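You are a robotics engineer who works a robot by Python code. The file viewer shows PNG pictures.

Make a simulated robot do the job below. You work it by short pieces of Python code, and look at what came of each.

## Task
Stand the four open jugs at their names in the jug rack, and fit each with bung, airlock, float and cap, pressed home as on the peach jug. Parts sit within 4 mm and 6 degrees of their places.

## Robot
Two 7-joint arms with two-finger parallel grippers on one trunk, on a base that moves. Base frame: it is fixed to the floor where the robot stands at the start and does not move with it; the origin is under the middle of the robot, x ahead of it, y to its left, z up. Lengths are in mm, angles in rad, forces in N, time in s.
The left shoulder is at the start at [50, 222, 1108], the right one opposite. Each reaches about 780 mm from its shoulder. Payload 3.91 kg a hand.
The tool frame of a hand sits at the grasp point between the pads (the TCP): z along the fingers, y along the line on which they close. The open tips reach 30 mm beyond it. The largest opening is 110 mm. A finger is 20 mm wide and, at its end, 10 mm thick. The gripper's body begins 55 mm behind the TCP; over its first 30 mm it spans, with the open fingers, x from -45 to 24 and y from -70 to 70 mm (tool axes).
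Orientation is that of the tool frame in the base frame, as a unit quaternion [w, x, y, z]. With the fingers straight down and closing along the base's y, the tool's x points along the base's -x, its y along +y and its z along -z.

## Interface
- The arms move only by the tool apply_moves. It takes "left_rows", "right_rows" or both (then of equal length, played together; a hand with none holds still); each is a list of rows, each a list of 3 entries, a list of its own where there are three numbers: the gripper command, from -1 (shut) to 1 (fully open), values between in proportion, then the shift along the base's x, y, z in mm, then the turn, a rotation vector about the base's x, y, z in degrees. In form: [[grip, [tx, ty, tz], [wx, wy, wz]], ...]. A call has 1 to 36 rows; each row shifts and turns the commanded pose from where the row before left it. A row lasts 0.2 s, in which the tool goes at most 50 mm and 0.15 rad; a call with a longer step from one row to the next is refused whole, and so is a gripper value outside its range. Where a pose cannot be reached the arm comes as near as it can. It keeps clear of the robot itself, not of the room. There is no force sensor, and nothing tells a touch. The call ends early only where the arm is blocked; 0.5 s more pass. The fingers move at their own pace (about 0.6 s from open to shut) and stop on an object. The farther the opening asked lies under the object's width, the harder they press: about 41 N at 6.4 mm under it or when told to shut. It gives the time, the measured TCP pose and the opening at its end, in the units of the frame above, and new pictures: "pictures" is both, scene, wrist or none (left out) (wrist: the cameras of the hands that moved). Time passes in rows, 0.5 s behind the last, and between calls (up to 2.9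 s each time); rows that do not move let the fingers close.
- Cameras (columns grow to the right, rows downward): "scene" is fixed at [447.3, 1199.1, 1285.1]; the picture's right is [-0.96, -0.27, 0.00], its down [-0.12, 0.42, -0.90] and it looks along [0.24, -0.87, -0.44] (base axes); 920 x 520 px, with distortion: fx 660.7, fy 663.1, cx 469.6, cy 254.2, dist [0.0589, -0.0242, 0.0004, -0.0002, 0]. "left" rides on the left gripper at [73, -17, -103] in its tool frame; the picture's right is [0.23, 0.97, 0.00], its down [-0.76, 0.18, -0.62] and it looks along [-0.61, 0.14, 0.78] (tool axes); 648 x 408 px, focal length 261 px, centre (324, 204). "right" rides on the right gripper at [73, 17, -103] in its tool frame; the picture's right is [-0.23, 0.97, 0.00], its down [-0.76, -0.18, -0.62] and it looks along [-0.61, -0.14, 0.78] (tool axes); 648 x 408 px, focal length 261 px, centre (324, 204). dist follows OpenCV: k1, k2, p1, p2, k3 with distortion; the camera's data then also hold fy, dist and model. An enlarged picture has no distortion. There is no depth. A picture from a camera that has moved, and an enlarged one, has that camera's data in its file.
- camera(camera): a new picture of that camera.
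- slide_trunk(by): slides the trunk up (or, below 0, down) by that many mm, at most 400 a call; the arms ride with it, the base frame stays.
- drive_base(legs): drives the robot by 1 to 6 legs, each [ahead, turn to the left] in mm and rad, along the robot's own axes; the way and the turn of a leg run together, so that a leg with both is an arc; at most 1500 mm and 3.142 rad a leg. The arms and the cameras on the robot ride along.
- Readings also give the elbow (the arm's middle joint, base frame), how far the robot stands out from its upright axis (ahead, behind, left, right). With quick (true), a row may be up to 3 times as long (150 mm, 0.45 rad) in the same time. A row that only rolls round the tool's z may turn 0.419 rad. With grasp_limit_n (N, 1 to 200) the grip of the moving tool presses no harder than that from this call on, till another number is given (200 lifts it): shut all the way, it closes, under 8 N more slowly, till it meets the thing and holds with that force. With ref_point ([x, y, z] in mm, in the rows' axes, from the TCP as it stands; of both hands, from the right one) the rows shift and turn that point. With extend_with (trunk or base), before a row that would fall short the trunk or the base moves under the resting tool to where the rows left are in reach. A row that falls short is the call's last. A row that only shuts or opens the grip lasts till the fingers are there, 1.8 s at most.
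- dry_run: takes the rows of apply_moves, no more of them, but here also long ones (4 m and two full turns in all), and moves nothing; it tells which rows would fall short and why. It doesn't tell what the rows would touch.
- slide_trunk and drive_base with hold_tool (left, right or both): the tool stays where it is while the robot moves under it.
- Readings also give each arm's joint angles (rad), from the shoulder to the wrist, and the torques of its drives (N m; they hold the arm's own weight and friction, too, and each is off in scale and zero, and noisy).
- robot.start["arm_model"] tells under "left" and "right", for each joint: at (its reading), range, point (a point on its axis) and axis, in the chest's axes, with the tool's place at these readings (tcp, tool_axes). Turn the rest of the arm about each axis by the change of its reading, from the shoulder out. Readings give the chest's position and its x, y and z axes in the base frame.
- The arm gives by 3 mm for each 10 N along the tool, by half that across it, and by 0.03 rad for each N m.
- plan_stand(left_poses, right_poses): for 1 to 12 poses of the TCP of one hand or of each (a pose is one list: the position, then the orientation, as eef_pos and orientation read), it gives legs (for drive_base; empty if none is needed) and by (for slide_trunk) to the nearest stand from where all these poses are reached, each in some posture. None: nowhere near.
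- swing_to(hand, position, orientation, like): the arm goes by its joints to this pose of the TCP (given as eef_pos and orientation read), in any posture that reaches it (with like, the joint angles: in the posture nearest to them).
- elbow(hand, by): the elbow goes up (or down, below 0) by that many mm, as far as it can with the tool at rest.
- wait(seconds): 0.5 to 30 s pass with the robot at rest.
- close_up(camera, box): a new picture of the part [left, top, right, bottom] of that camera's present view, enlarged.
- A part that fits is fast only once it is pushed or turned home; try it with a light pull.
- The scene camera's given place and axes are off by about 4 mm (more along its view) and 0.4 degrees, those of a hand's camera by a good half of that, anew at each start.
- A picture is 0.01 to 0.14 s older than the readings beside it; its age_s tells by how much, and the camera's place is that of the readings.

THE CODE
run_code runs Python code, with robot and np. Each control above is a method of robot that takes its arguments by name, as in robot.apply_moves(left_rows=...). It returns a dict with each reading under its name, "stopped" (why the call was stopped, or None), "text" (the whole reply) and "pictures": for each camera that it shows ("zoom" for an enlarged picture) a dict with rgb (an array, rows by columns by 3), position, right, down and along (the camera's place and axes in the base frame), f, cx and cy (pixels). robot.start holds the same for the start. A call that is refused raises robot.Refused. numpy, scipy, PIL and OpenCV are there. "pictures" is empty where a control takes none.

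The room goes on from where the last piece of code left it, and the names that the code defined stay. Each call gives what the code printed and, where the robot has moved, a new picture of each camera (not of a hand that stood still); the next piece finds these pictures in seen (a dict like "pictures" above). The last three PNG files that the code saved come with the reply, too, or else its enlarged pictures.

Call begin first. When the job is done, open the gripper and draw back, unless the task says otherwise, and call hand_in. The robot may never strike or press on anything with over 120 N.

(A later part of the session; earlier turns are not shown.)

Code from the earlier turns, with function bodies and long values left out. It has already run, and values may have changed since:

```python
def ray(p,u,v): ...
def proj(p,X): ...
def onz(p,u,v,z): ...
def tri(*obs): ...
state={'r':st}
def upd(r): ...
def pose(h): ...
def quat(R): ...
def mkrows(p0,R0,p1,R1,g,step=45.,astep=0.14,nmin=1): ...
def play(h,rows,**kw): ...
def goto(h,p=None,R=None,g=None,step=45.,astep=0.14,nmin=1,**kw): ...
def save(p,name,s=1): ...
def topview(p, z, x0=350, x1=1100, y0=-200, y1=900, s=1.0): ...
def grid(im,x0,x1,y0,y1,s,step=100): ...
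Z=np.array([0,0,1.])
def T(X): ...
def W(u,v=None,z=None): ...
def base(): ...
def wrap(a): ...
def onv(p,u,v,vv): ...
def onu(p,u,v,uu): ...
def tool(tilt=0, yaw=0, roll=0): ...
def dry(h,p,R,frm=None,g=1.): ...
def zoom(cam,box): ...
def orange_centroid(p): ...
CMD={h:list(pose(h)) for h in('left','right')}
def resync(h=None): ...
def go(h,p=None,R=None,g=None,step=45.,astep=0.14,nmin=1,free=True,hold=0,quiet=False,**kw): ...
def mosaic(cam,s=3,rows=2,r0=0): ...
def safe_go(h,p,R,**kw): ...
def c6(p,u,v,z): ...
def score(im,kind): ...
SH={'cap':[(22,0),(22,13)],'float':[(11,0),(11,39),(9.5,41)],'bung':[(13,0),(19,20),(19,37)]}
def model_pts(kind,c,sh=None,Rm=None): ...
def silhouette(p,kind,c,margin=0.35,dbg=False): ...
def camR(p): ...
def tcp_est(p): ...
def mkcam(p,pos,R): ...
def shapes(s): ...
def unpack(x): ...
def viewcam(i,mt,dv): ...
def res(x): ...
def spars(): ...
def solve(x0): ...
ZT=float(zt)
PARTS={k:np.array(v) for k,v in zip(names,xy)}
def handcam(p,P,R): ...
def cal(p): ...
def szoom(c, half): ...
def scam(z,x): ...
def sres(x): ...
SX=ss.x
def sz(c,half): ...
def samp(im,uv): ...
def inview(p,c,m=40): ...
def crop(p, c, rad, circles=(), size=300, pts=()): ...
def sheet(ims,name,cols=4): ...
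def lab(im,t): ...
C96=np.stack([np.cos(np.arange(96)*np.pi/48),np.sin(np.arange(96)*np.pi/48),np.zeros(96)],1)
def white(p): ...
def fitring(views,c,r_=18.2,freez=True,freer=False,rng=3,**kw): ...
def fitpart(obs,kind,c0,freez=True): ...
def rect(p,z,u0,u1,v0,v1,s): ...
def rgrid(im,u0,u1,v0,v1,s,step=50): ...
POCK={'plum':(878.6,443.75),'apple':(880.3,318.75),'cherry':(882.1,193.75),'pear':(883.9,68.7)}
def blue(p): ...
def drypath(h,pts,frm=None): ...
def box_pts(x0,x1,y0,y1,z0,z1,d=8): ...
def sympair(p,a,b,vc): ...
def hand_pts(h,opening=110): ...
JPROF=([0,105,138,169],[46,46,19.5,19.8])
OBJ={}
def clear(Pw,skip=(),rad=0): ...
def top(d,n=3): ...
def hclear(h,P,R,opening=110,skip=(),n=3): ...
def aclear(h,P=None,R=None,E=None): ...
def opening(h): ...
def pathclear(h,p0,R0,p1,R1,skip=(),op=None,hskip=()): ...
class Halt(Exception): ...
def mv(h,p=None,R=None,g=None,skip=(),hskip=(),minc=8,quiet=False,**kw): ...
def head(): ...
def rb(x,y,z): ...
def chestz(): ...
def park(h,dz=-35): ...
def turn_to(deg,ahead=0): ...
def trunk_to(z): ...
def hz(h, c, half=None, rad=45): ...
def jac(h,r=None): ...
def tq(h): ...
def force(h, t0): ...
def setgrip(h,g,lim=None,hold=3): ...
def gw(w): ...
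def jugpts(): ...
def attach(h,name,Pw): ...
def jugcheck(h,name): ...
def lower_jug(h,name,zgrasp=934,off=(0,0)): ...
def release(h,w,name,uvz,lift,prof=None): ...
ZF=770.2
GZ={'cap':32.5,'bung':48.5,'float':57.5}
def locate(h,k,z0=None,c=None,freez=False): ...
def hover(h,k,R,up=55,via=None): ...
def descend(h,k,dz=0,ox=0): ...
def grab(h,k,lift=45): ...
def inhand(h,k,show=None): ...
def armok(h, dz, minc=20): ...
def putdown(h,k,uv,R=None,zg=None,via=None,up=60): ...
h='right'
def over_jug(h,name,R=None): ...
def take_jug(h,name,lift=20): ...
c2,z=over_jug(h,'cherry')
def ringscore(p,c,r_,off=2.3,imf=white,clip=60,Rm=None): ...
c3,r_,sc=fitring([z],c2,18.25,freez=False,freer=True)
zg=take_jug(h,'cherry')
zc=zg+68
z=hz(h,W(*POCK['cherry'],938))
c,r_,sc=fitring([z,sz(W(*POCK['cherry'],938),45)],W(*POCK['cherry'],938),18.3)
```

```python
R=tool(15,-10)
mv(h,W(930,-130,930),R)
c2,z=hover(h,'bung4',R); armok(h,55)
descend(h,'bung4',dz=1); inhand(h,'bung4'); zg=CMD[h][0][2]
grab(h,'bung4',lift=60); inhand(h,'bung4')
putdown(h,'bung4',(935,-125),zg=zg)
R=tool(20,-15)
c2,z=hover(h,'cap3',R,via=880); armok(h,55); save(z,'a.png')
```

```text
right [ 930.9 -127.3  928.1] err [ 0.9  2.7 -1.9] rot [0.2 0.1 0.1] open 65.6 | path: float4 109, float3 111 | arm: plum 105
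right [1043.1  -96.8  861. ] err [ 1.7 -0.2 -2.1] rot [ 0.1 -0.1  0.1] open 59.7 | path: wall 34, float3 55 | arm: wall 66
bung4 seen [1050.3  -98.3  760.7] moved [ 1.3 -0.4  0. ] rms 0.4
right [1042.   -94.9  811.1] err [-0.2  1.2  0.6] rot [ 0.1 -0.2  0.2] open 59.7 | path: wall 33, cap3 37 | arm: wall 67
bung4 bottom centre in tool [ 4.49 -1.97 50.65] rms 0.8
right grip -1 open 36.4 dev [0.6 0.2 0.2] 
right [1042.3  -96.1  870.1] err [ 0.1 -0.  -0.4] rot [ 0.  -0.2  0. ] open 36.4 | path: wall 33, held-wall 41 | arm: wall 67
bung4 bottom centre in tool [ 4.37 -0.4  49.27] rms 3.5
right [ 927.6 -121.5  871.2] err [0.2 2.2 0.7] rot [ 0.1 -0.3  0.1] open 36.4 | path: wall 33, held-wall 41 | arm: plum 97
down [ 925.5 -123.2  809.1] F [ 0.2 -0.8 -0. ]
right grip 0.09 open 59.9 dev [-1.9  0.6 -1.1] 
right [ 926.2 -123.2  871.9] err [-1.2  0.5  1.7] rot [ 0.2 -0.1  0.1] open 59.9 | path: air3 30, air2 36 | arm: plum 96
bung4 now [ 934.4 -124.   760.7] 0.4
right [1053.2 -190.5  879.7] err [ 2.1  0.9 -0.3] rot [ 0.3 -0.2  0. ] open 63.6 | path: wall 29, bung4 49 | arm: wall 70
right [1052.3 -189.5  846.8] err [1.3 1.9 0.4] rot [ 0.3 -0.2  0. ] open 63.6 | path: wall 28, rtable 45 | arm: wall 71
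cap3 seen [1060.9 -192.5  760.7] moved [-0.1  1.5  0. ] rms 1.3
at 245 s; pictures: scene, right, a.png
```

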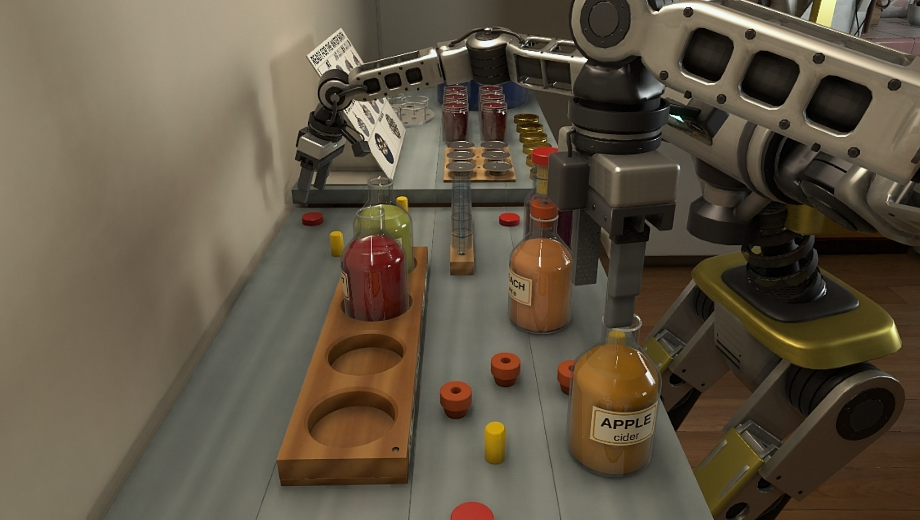

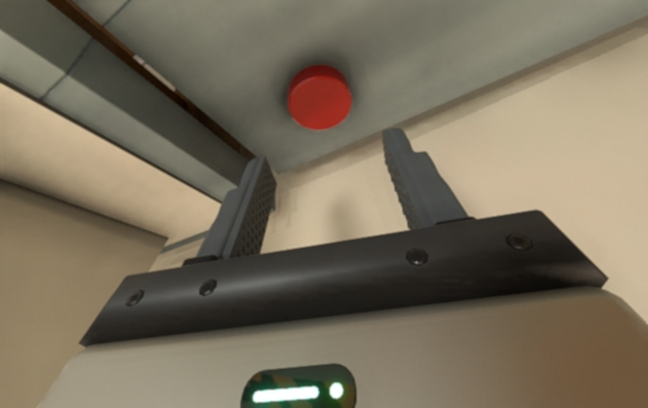

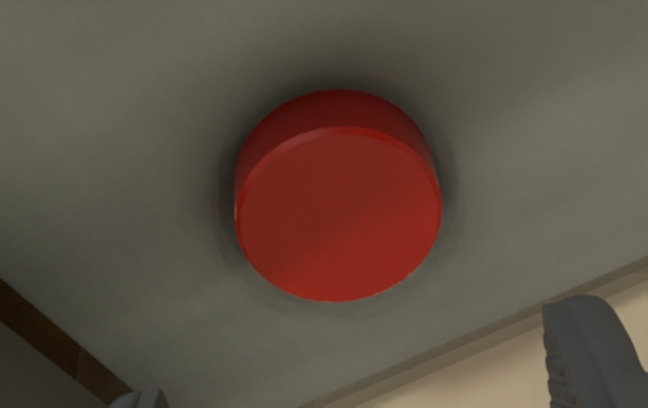

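```python
descend(h,'cap3',dz=1.8,ox=2.5); inhand(h,'cap3'); zg=CMD[h][0][2]
grab(h,'cap3',lift=70); save(hz(h,pose(h)[0]+CMD[h][1].apply([0,0,25]),rad=40),'a.png')
putdown(h,'cap3',(965,-200),zg=zg)
```

```text
right [1052.6 -191.5  792.4] err [-1.3 -0.1 -1.3] rot [ 0.3 -0.1  0. ] open 63.6 | path: wall 26, rtable 38 | arm: plum 68
cap3 bottom centre in tool [ 3.74  1.05 31.56] rms 0.8
right grip -1 open 40.9 dev [-1.2  0.5 -1.1] 
right [1051.6 -191.7  864.1] err [-2.3 -0.4  0.4] rot [-0.2 -0.1 -0.1] open 40.9 | path: wall 26, held-wall 27 | arm: wall 72
right [ 953.4 -195.8  865. ] err [-1.6  1.6  1.3] rot [-0.2 -0.1 -0.1] open 40.9 | path: wall 26, held-wall 27 | arm: poster 92
down [ 953.9 -197.4  794.2] F [ 0.8  0.3 -0.4]
right grip 0.16 open 63.5 dev [-1.1 -0.   0.8] 
right [ 953.1 -195.5  855.4] err [-1.9  1.9  2. ] rot [-0.2 -0.1 -0.1] open 63.5 | path: bung4 14, rtable 32 | arm: poster 93
cap3 now [ 962.5 -198.9  760.7] 1.3
at 256 s; pictures: scene, right, a.png
```

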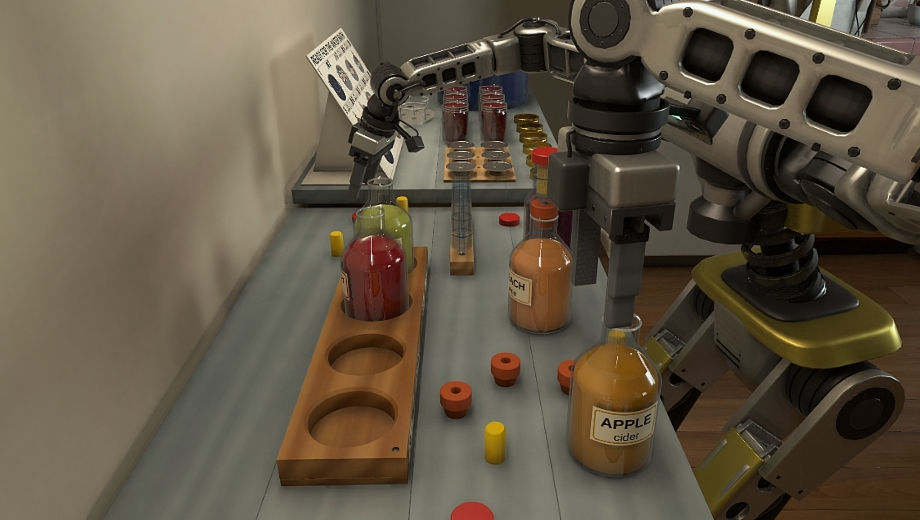

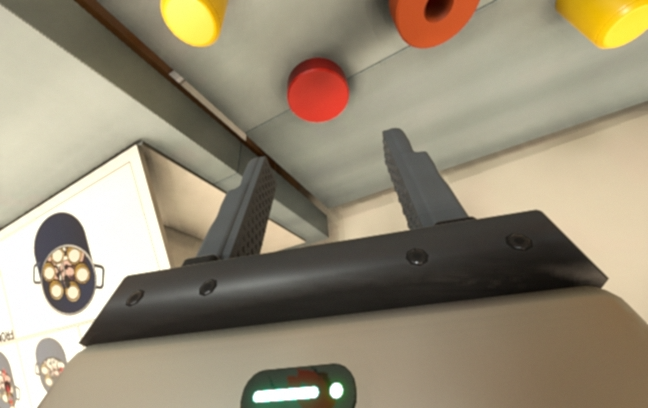

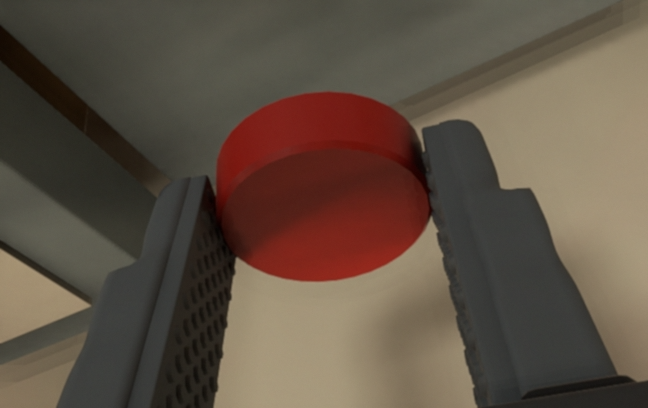

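```python
mv(h,W(900,-150,980),tool(0,0))
trunk_to(1160); park('right'); 
def drive(legs,**kw):
    r=upd(robot.drive_base(legs=[[float(a),float(np.radians(b))] for a,b in legs],**kw)); resync(); print('base',T([*base()[:2],0])[:2],round(head(),1),r['stopped']); return r
print(T(pose('left')[0]),T(pose('right')[0]))
drive([[0,-head()],[-60,0],[0,-25],[-130,0],[0,25]])
b=T([*base()[:2],0]); drive([[305-b[0],0]])
print(drypath('left',[(W(592,459,1010),tool()),(W(592,459,933),tool()),(W(592,459,1010),tool()),(W(880,319,1010),tool()),(W(880,319,943),tool())]))
print(drypath('right',[(W(604,-39,1050),tool()),(W(604,-39,933),tool()),(W(604,-39,1060),tool()),(W(765,30,1060),tool())]))
```

```text
right [ 896.9 -149.3  978.5] err [-3.1  0.7 -1.5] rot [-0.  -0.1 -0.1] open 63.5 | path: bung4 40, rtable 45 | arm: plum 102
chest 1157.3 None
right [ 897.1 -151.6 1085.7] err [-0.6 -1.6  0.7] rot [ 0.1 -0.1  0.1] open 63.5 | path: poster 127, wall 165 | arm: wall 163
right [ 773.7   -1.1 1125. ] err [ 2.  -0.4  2.7] rot [ 0.1  0.1 -0. ] open 63.5 | path: poster 133, pear 161 | arm: plum 188
[ 640.3   565.45 1129.5 ] [ 773.74   -1.11 1125.  ]
base [196.12 262.64] 0.7 None
base [305.53 256.38] 0.4 None
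every row is in reach
every row is in reach
at 267 s; pictures: scene, right, left
```

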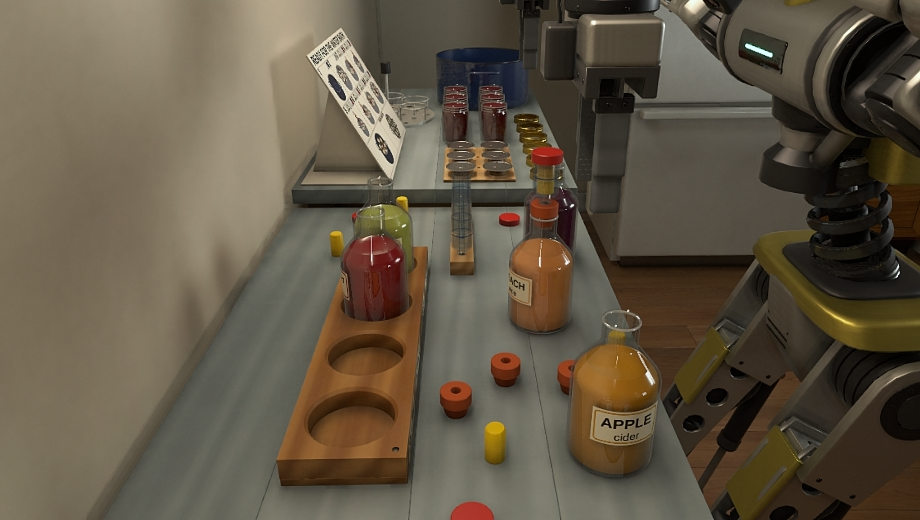

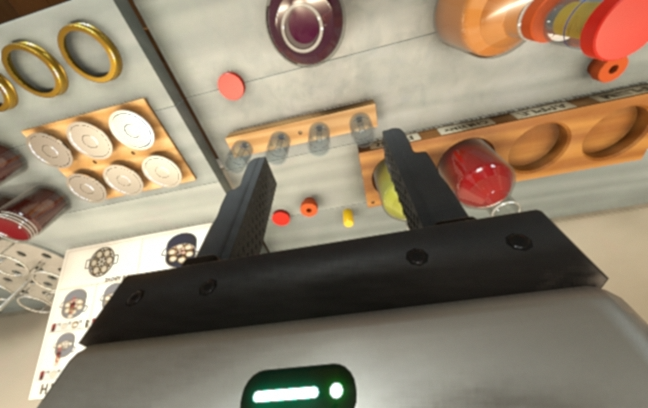

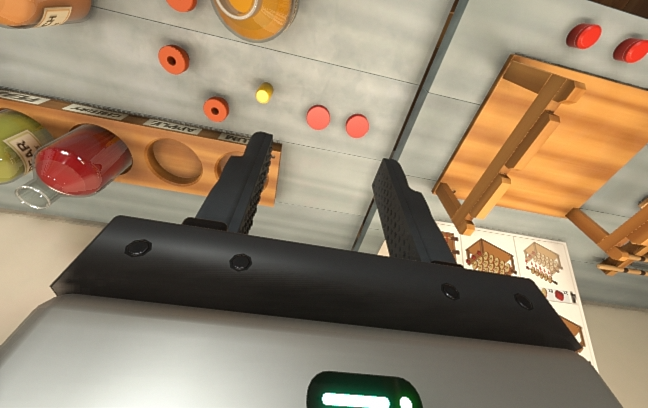

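```python
h='left'
c2,z=over_jug(h,'apple')
zg=take_jug(h,'apple'); zc=zg+68
mv(h,[*CMD[h][0][:2],zc],step=15,free=False,hskip=('table',))
mv(h,W(*POCK['apple'],zc),step=20,free=False,hold=2)
c=jugcheck(h,'apple')
```

```text
left [ 588.1  458.8 1011.1] err [-4.1 -0.5  3.1] rot [-0.1 -0.2  0.1] open 67.8 | path: apple 50, bung1 191 | arm: apple 221
apple [592.45 458.92 927.96] moved [ 0.3  -0.38  0.  ] 22.942855834960938
left [592.9 460.5 931.5] err [-2.5  1.3  0.3] rot [ 0.  -0.2  0.1] open 67.8 | path: bung1 118, table 141 | arm: apple 142
left grip -1 open 38.3 dev [-2.4  1.   0.8] 
left [593.6 459.8 951.8] err [-1.9  0.6  0.6] rot [-0.2 -0.2  0.1] open 38.3 | path: held-bung1 45, held-float1 68 | arm: apple 162
load [-0.61  0.55 -8.48]
left [ 594.4  460.3 1001.4] err [-1.   1.1  2.2] rot [-0.2 -0.2  0.1] open 38.3 | path: held-bung1 45, held-float1 68 | arm: apple 212
left [879.7 319.4 999.6] err [-0.6  0.7  0.4] rot [-0.1 -0.1  0.1] open 38.3 | path: held-float1 28, held-rack 32 | arm: wall 181
mouth in tool [1.43 0.19 4.15] world [878.42 320.06 996.25] 43.68656539916992
at 280 s; pictures: scene, left, a.png
```

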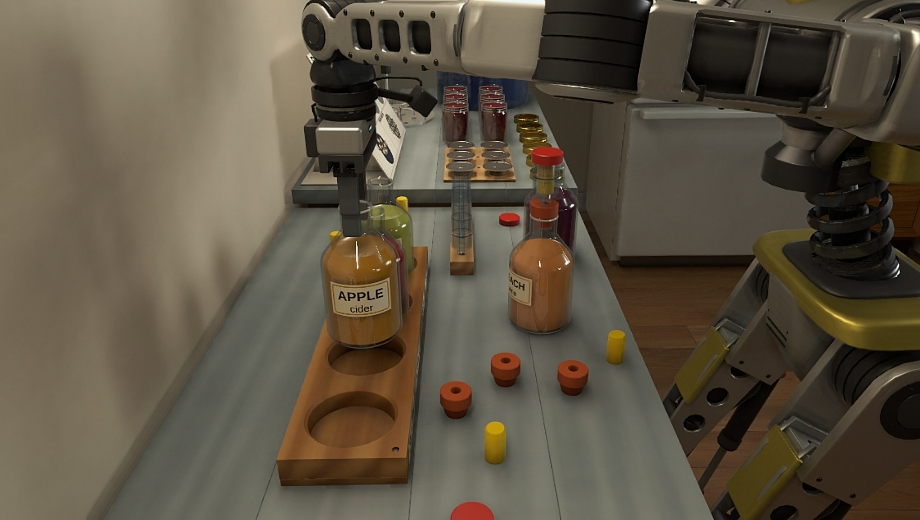

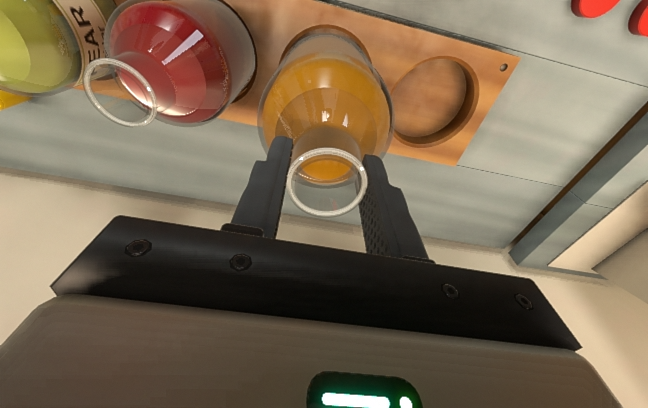

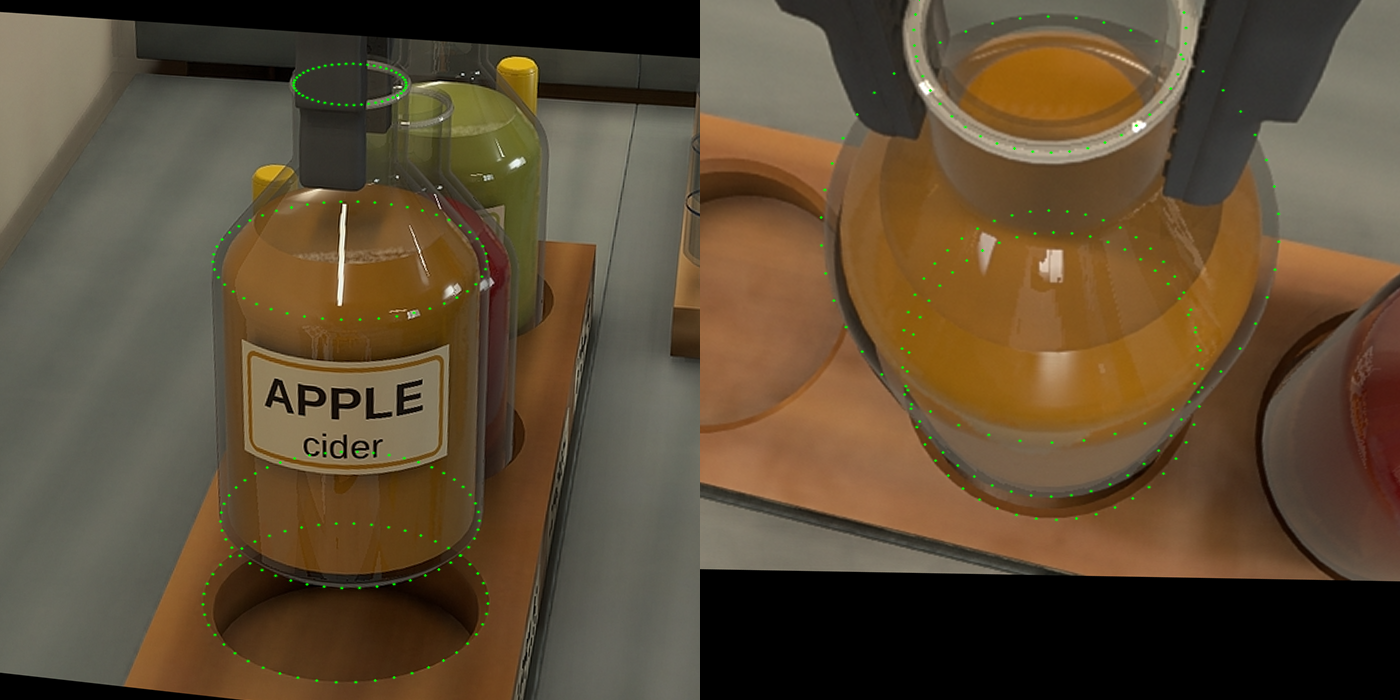

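```python
lower_jug(h,'apple',zgrasp=zg-0.5,off=(1.7,-0.9))
release(h,66,'apple',(*POCK['apple'],ZF),70)
z=hz(h,W(*POCK['apple'],938)); c,r_,sc=fitring([z,sz(W(*POCK['apple'],938),45)],W(*POCK['apple'],938),18.3); print(T(c),sc)
park('left')
h='right'
c2,z=over_jug(h,'plum')
print(top(aclear(h)))
```

```text
971.3 F [-0.5  0.2 -0.3] dev [-1.9 -0.2  1.3]
958.3 F [-1.3  1.3  1.4] dev [-1.7  0.8 -0.2]
945.3 F [-0.3  0.5 -0.5] dev [-1.6 -0.5  0.8]
941.3 F [-0.9  2.1  0.8] dev [-1.3  1.   0.7]
938.8 F [-2.2  1.7  5.9] dev [-1.7  0.7  3.1]
left grip 0.2 open 65.3 dev [-1.1  0.   0.8] 
left [ 880.1  318.6 1009.8] err [-1.9  0.8  1. ] rot [-0.1 -0.3  0.1] open 65.3 | path: cherry 49, peach 145 | arm: wall 181
[879.17 318.87 938.04] 36.219696044921875
left [ 877.3  320.2 1086.2] err [-4.1  2.1  1.2] rot [-0.2 -0.2  0.1] open 65.3 | path: apple 42, cherry 74 | arm: wall 184
left [ 641.1  548.4 1120.6] err [-2.6 -0.1  1.4] rot [ 0.1 -0.4 -0.2] open 65.3 | path: apple 117, cherry 132 | arm: ltable 338
right [ 602.6  -38.6 1010.4] err [-1.6  0.1  2.4] rot [-0.1 -0.1 -0.2] open 67.9 | path: plum 50, peach 145 | arm: plum 218
plum [603.39 -39.66 927.96] moved [-0.84 -0.89  0.  ] 20.588777542114258
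plum 218, peach 220, air2 316
at 292 s; pictures: scene, right, left, 609_zoom.png, 610_zoom.png, 617_zoom.png
```

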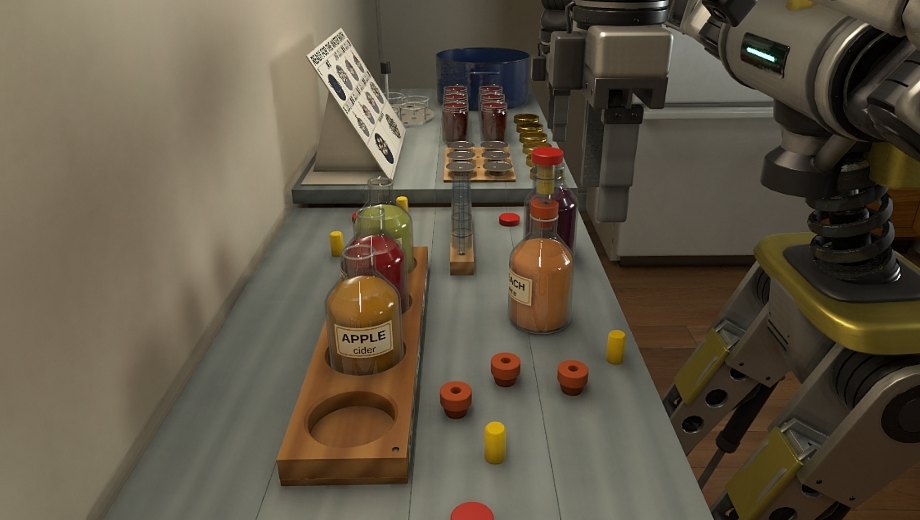

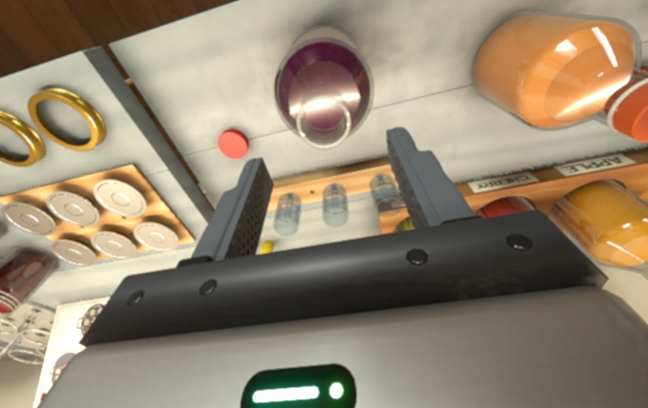

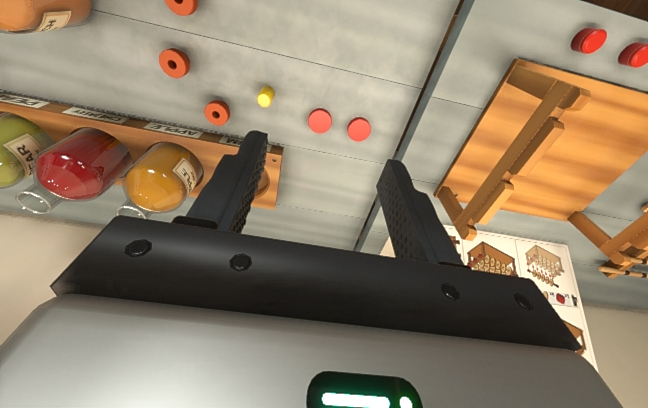

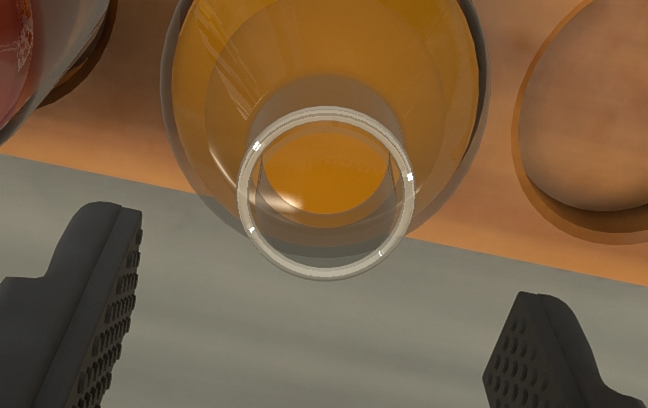

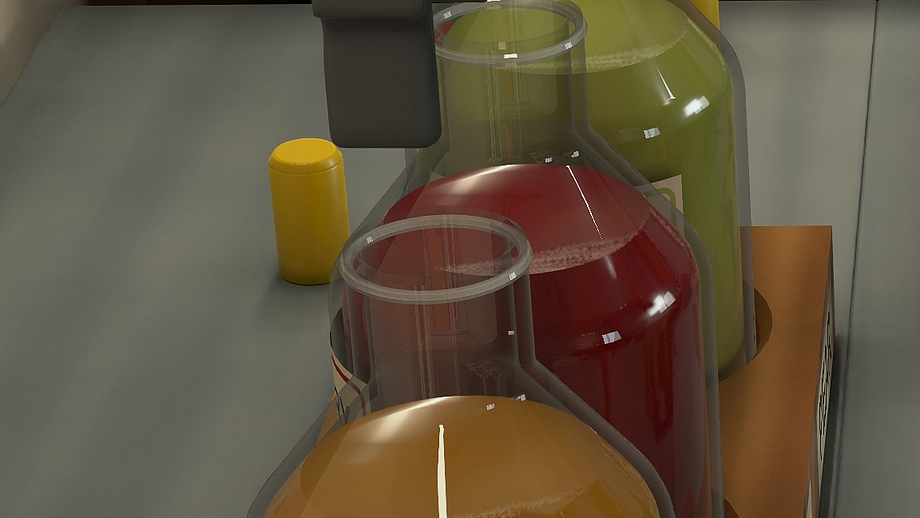

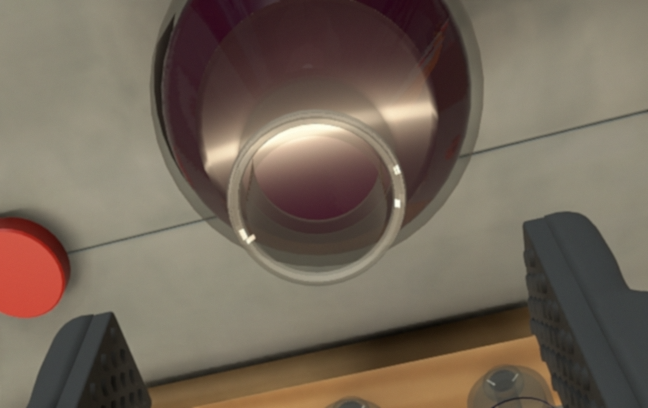

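```python
zg=take_jug(h,'plum'); zc=zg+140
mv(h,[*CMD[h][0][:2],zc],step=18,free=False,hskip=('table',))
drive([[58,0],[0,13-head()]])
print(T(pose('right')[0]),T(pose('left')[0]),opening(h))
R=CMD[h][1]
print(drypath(h,[(W(765,60,zc),R),(W(770,330,zc),R),(W(800,444,zc),R),(W(879,444,zc),R),(W(879,444,943),R)]))
```

```text
right [604.5 -39.  934. ] err [-0.5  1.3  2. ] rot [-0.1  0.  -0.1] open 67.9 | path: air1 134, air2 134 | arm: plum 144
right grip -1 open 37.6 dev [-1.2  0.   0.9] 
right [602.  -39.1 954.3] err [-2.9  1.1  2.3] rot [-0.1  0.  -0. ] open 37.6 | path: held-stand 90, held-air2 92 | arm: plum 165
load [-0.56 -0.88 -9.34]
right [ 602.5  -39.6 1074.3] err [-2.4  0.7  2.3] rot [-0.2  0.1 -0. ] open 37.6 | path: held-stand 90, held-air2 92 | arm: plum 246
base [364.44 261.52] 13.0 None
[ 719.36   32.54 1074.  ] [ 629.9   617.01 1120.2 ] 37.6
every row is in reach
at 299 s; pictures: scene, right, left
```

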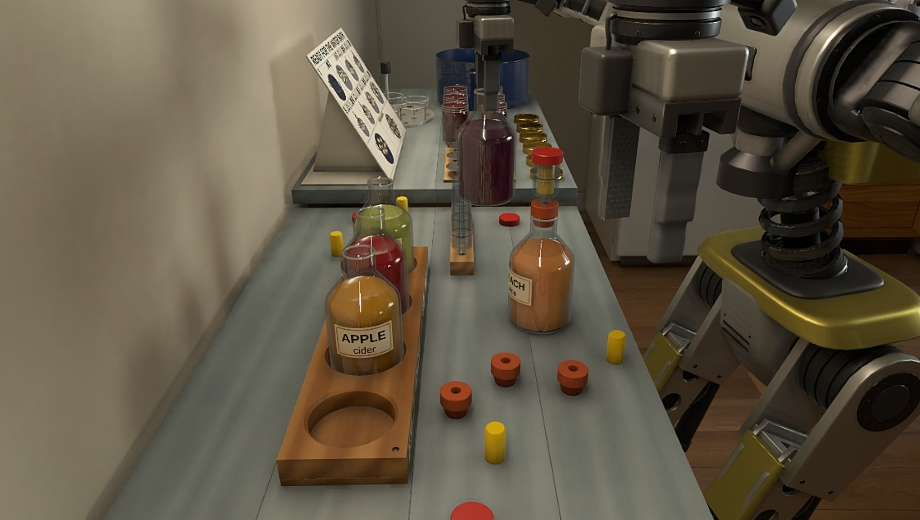

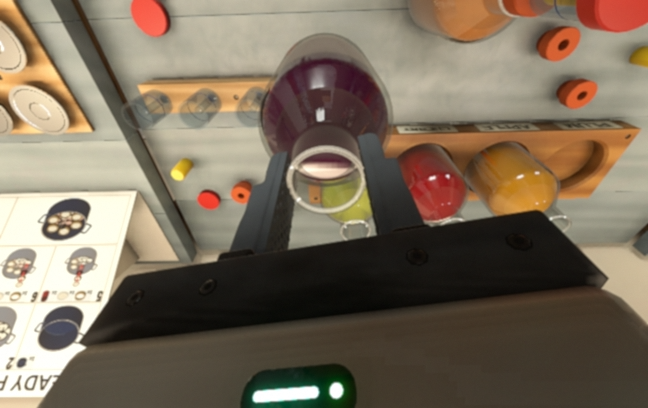

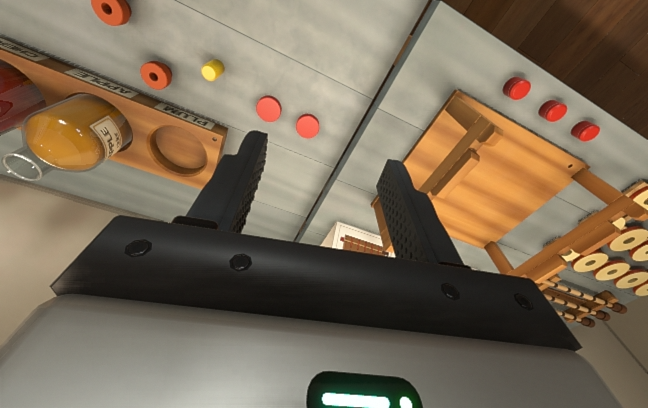

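```python
trunk_to(1190); R=tool(0,13)
mv(h,W(765,60,zc),R,step=20,free=True,hold=1)
mv(h,W(770,330,zc),step=20,free=True,hold=1)
mv(h,W(790,444,zc-20),step=20,free=True,hold=1)
mv(h,W(*POCK['plum'],zc-40),step=18,free=True,hold=1)
print(T(state['r']['right_elbow'])); armok(h,90)
mv(h,W(*POCK['plum'],zg+68),step=15,free=False,hold=2)
c=jugcheck(h,'plum'); print(T(state['r']['right_elbow']))
```

```text
chest 1167.4 the arm was blocked (the scanner: something stands in the trunk's way); the commanded pose is now the measured one
right [ 764.1   61.2 1075.1] err [-0.9  1.2  3.1] rot [-0.1  0.1 -0. ] open 37.6 | path: held-air1 37, held-pear 37 | arm: peach 176
right [ 770.1  331.1 1073.1] err [0.1 1.1 1.1] rot [-0.2  0.1 -0. ] open 37.6 | path: held-apple 31, held-cherry 34 | arm: peach 158
right [ 790.   443.4 1052.7] err [ 0.  -0.6  0.7] rot [-0.1  0.1 -0. ] open 37.6 | path: held-apple 29, otherhand 48 | arm: peach 131
right [ 877.3  444.7 1030.6] err [-1.3  1.  -1.4] rot [-0.1  0.2 -0. ] open 37.6 | path: held-apple 33, otherhand 48 | arm: peach 108
[ 718.9   204.52 1216.7 ]
right [ 876.8  445.  1000.1] err [-1.8  1.2  0.1] rot [-0.1 -0.  -0. ] open 37.6 | path: held-rack 31, held-apple 33 | arm: peach 100
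mouth in tool [-0.3  -0.08  5.94] world [876.78 444.21 993.53] 39.95510482788086
[ 724.69  200.32 1202.1 ]
at 310 s; pictures: scene, right, left, a.png
```

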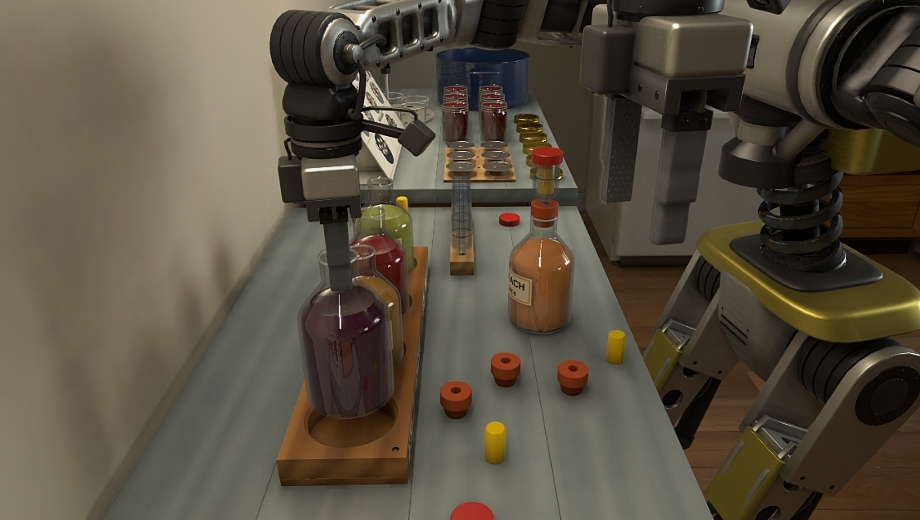

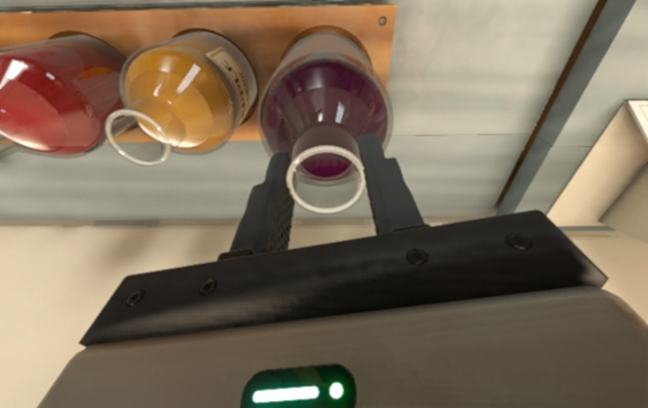

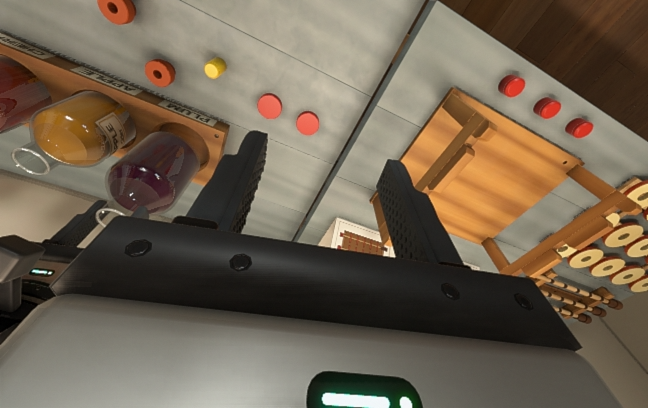

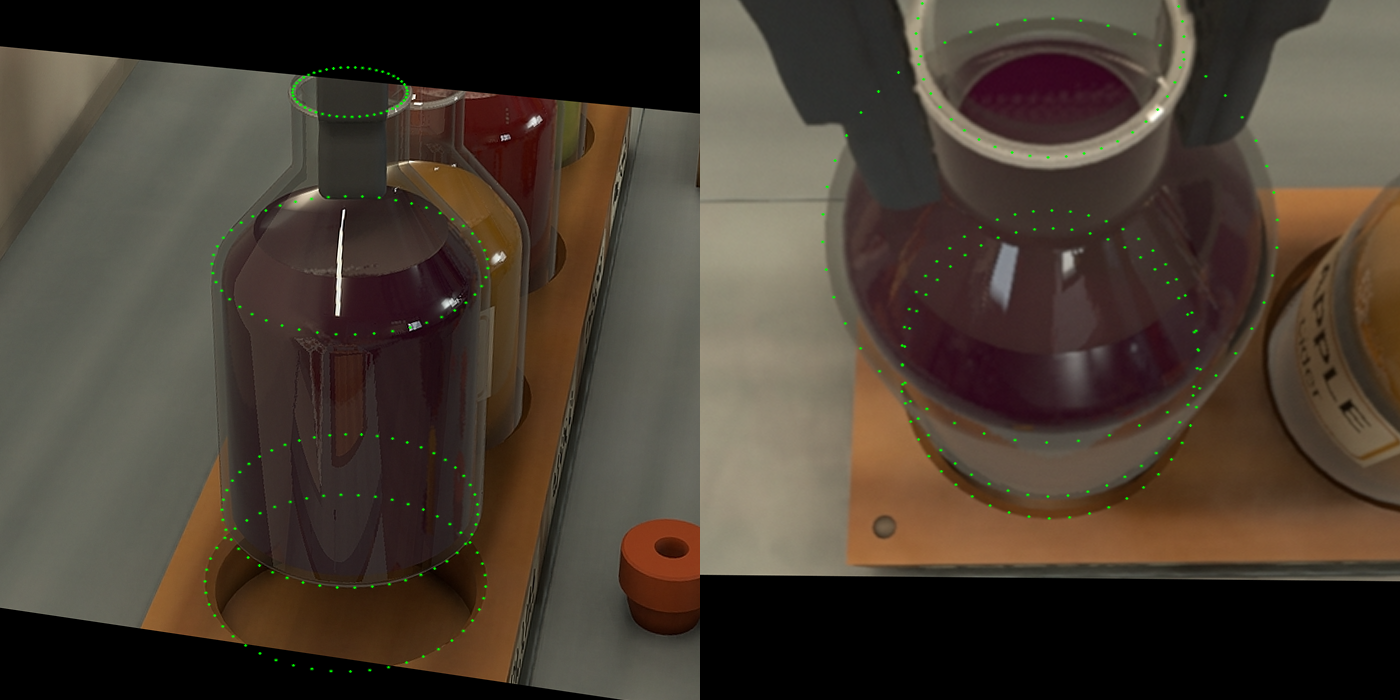

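```python
lower_jug(h,'plum',zgrasp=zg-0.3,off=(1.4,-0.5))
print(top(aclear(h),2))
release(h,66,'plum',(*POCK['plum'],ZF),70)
MOUTH={}
def find_mouth(h,name,scene=True):
    c0=MOUTH.get(name,W(*POCK[name],937.8)); z=hz(h,c0)
    c,r_,sc=fitring([z]+([sz(c0,45)] if scene else []),c0,18.3,freez=scene); print(name,T(c),round(sc,1)); MOUTH[name]=c; return c,z
find_mouth(h,'plum')
for name in ('apple','cherry','pear'):
    mv(h,W(*POCK[name],1020),tool(0,0),hold=1); find_mouth(h,name)
save(scam(zoom('scene',[230,130,530,500]),SX),'a.png')
```

```text
972.2 F [ 0.5 -0.9  0.7] dev [-0.9 -0.2 -0.7]
959.2 F [ 0.7 -1.8  0.9] dev [-0.8 -0.4  1.2]
946.2 F [ 1.1 -0.2 -0.9] dev [-2.2  0.8  1.4]
942.2 F [ 0.1 -2.5  4.1] dev [-0.9  0.3  0.8]
939.7 F [-2.  -3.6  9.7] dev [-1.2  0.2  3.3]
peach 80, apple 161
right grip 0.2 open 65.2 dev [-0.8 -0.4  0.2] 
right [ 879.1  443.4 1008.5] err [-0.9  0.2 -1.2] rot [ 0. -0. -0.] open 65.2 | path: apple 49, otherhand 128 | arm: peach 100
plum [877.45 442.41 937.76] 34.5
right [ 880.9  320.9 1020.1] err [0.6 2.1 0.1] rot [ 0.1 -0.2  0.2] open 65.2 | path: plum 42, apple 46 | arm: peach 142
apple [878.57 318.9  938.  ] 36.3
right [ 882.   194.8 1019.6] err [-0.1  1.  -0.4] rot [ 0.2 -0.3 -0.1] open 65.2 | path: cherry 51, apple 51 | arm: peach 165
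cherry [881.52 192.81 937.63] 32.5
right [ 884.6   68.9 1017.9] err [ 0.7  0.2 -2.1] rot [ 0.2 -0.3 -0.1] open 65.2 | path: pear 50, cherry 51 | arm: peach 175
pear [883.39  70.34 937.52] 25.2
at 322 s; pictures: scene, right, a.png
```

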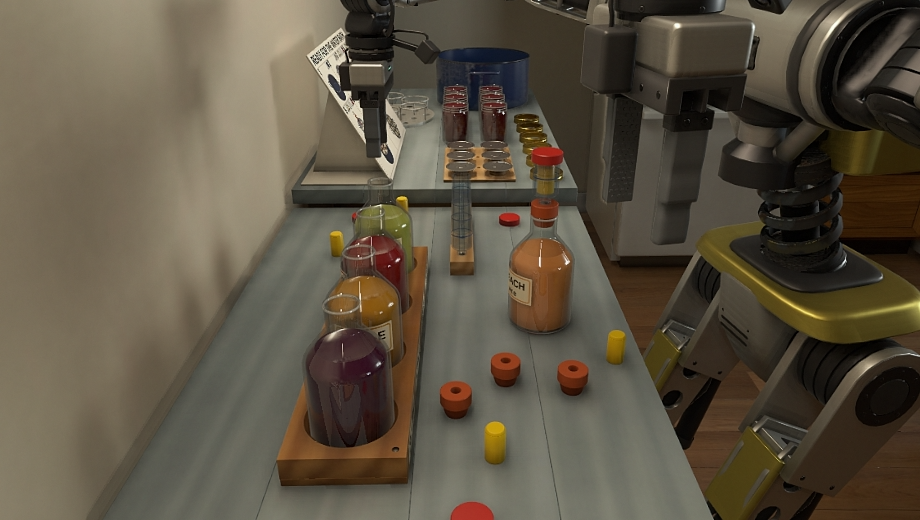

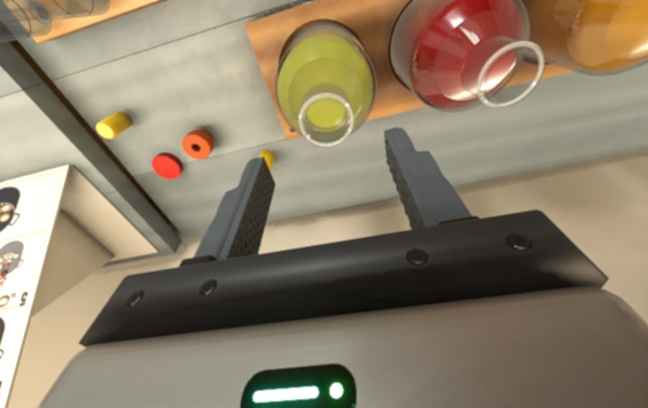

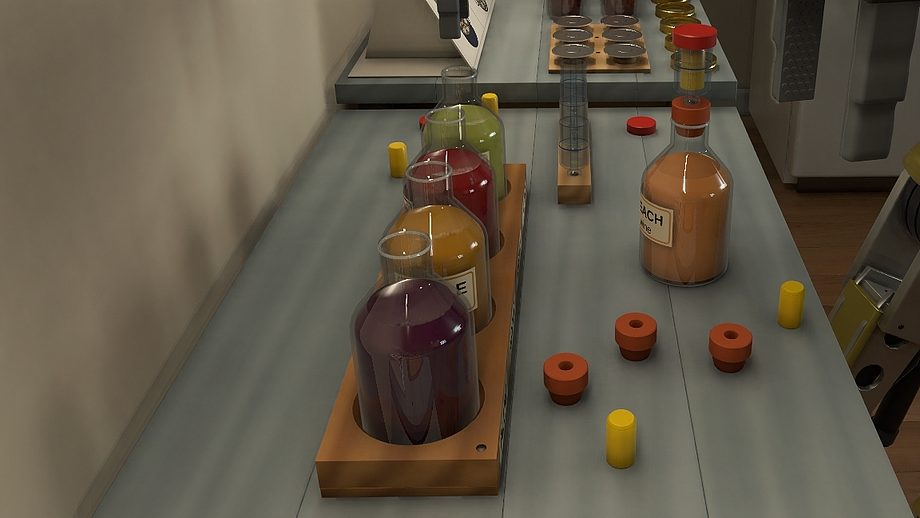

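```python
for k,c in MOUTH.items(): OBJ[k]=(*T(c)[:2],ZF,*JPROF)
CT={}
def pick(h,k,R=None,via=None,lift=40,recenter=True):
    R=R or tool(); kind=k[:-1]
    c2,z=hover(h,k,R,via=via); armok(h,55)
    c2,off=state['rel']
    P=c2+Z*(GZ[kind]-30)-R.apply([0,0,30])+off
    mv(h,P+Z*16,skip=(k,'table'),free=False,quiet=True,step=20,hold=1)
    c3,e,z=locate(h,k,c=c2); off2=CMD[h][0]-z['P']; print(' again',T(c3-c2).round(1),'off',T(off).round(1),T(off2).round(1))
    off=np.array([off2[0],off2[1],(off[2]+off2[2])/2]); state['rel']=(c3,off)
    P=c3+Z*(GZ[kind]-30)-R.apply([0,0,30])+off
    mv(h,P,skip=(k,'table'),free=False,step=8)
    state['zg']=CMD[h][0][2]; state['zr']=pose(h)[0][2]
    grab(h,k,lift=lift)
    try: CT[h]=inhand(h,k,'a.png')
    except Halt as e: print(e); CT[h]=np.array([0.8,0,GZ[kind]])
h='right'
mv(h,W(935,-60,1020))
pick(h,'bung4',via=960)
mv(h,W(935,-124,1040),free=True)
mv(h,MOUTH['pear']+Z*(48.5+50),hold=1)
c,z=find_mouth(h,'pear'); save(z,'b.png')
```

```text
right [ 936.9  -60.9 1018.2] err [ 1.9 -0.9 -1.8] rot [ 0.1 -0.2 -0.1] open 65.2 | path: pear 50, cherry 80 | arm: wall 124
right [ 934.8 -124.5  960.7] err [ 0.5 -0.5  0.7] rot [0.1 0.2 0. ] open 59.8 | path: pear 93, wall 128 | arm: wall 124
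right [ 932.5 -125.   863.4] err [-1.8 -0.9 -0.8] rot [0.  0.1 0. ] open 59.8 | path: float3 55, cap3 64 | arm: wall 127
bung4 seen [ 934.1 -123.   760.7] moved [-0.2  1.   0. ] rms 0.5
 again [0.1 0.3 0. ] off [ 1.5  0.1 -0.2] [ 0.5  0.4 -0.7]
right [ 934.6 -123.8  811.8] err [-0.1 -1.4  3.1] rot [0.  0.1 0. ] open 59.8 | path: cap3 20, float3 39 | arm: wall 125
right grip -1 open 36.0 dev [-0.5 -1.3  2.2] 
right [ 935.  -124.6  851.2] err [ 0.2 -2.2  2.5] rot [ 0.   0.1 -0.1] open 36.0 | path: cap3 31, held-cap3 43 | arm: wall 125
bung4 bottom centre in tool [-1.23 -0.31 50.73] rms 2.1
right [ 933.4 -124.1 1042.5] err [-1.6 -0.1  2.5] rot [0.  0.2 0. ] open 36.0 | path: held-table 38, held-cap3 54 | arm: wall 126
right [ 882.6   70.  1036.5] err [-0.8 -0.4  0.5] rot [0.  0.1 0. ] open 36.0 | path: held-pear 47, pear 67 | arm: wall 177
pear [883.08  70.79 937.73] 21.2
at 332 s; pictures: scene, right, a.png, b.png
```

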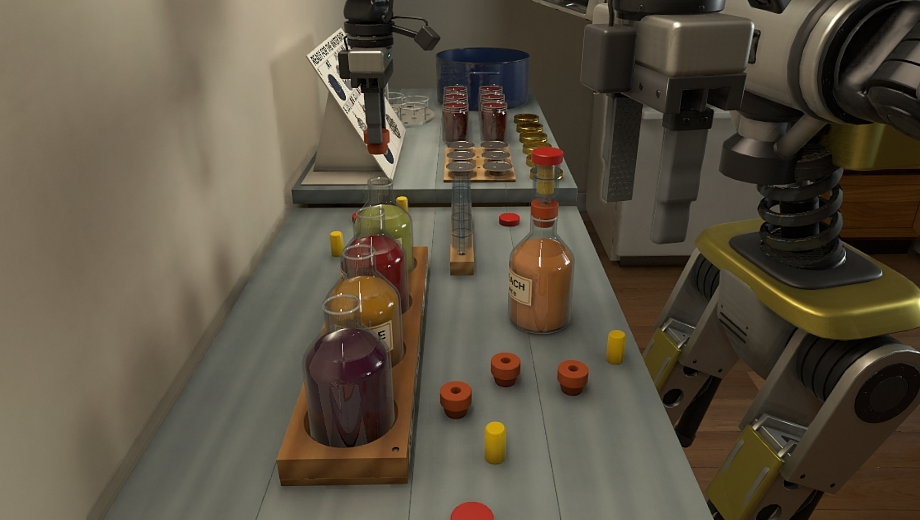

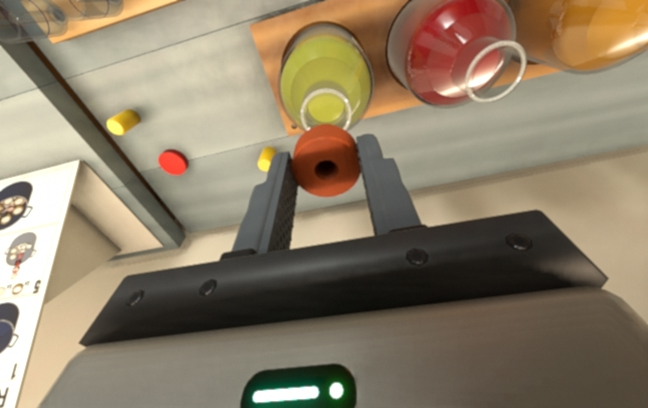

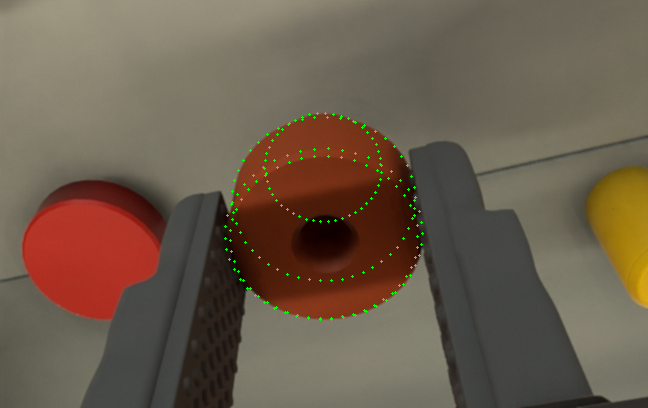

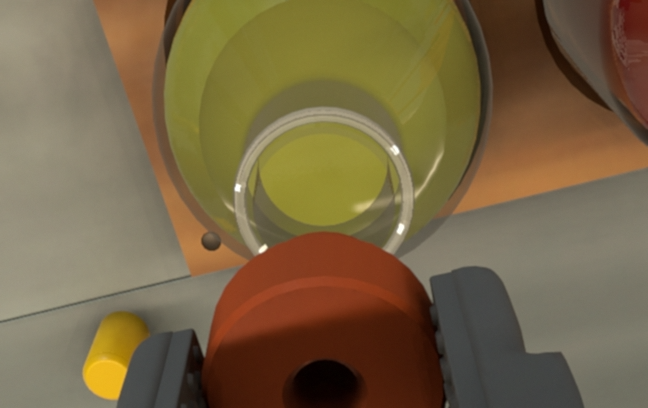

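```python
def aim(h,z,target,ct=None):
    # commanded position that puts tool point ct at target, relative to the pose of picture z
    ct=CT[h] if ct is None else ct
    return z['cmd'][0]+(target-(z['P']+z['R'].apply(ct)))
def overlay(h,target,tr,kind,name='a.png',ct=None,rad=45):
    ct=CT[h] if ct is None else ct
    z=hz(h,target+Z*15,rad=rad+15); b=z['P']+z['R'].apply(ct); cir=[(target,tr)]+[(b+Z*zz,r_) for r_,zz in SH[kind]]
    sv=sz(target+Z*15,45)
    sheet([crop(sv,target+Z*15,rad,cir,600)[0],crop(z,target+Z*15,rad,cir,600)[0]],name,2); print('part-target',T(b-target).round(1)); return z,sv
p=aim(h,z,c+Z*9.6)
mv(h,p,hskip=('pear',),free=False,step=12,hold=1)
z,sv=overlay(h,c,18.3,'bung')
```

```text
right [880.5  68.8 996.6] err [-1.8 -2.2 -1.2] rot [0.  0.1 0. ] open 36.0 | path: pear 29, cherry 79 | arm: peach 176
part-target [-0.9 -1.8  8.9]
at 333 s; pictures: scene, right, a.png
```

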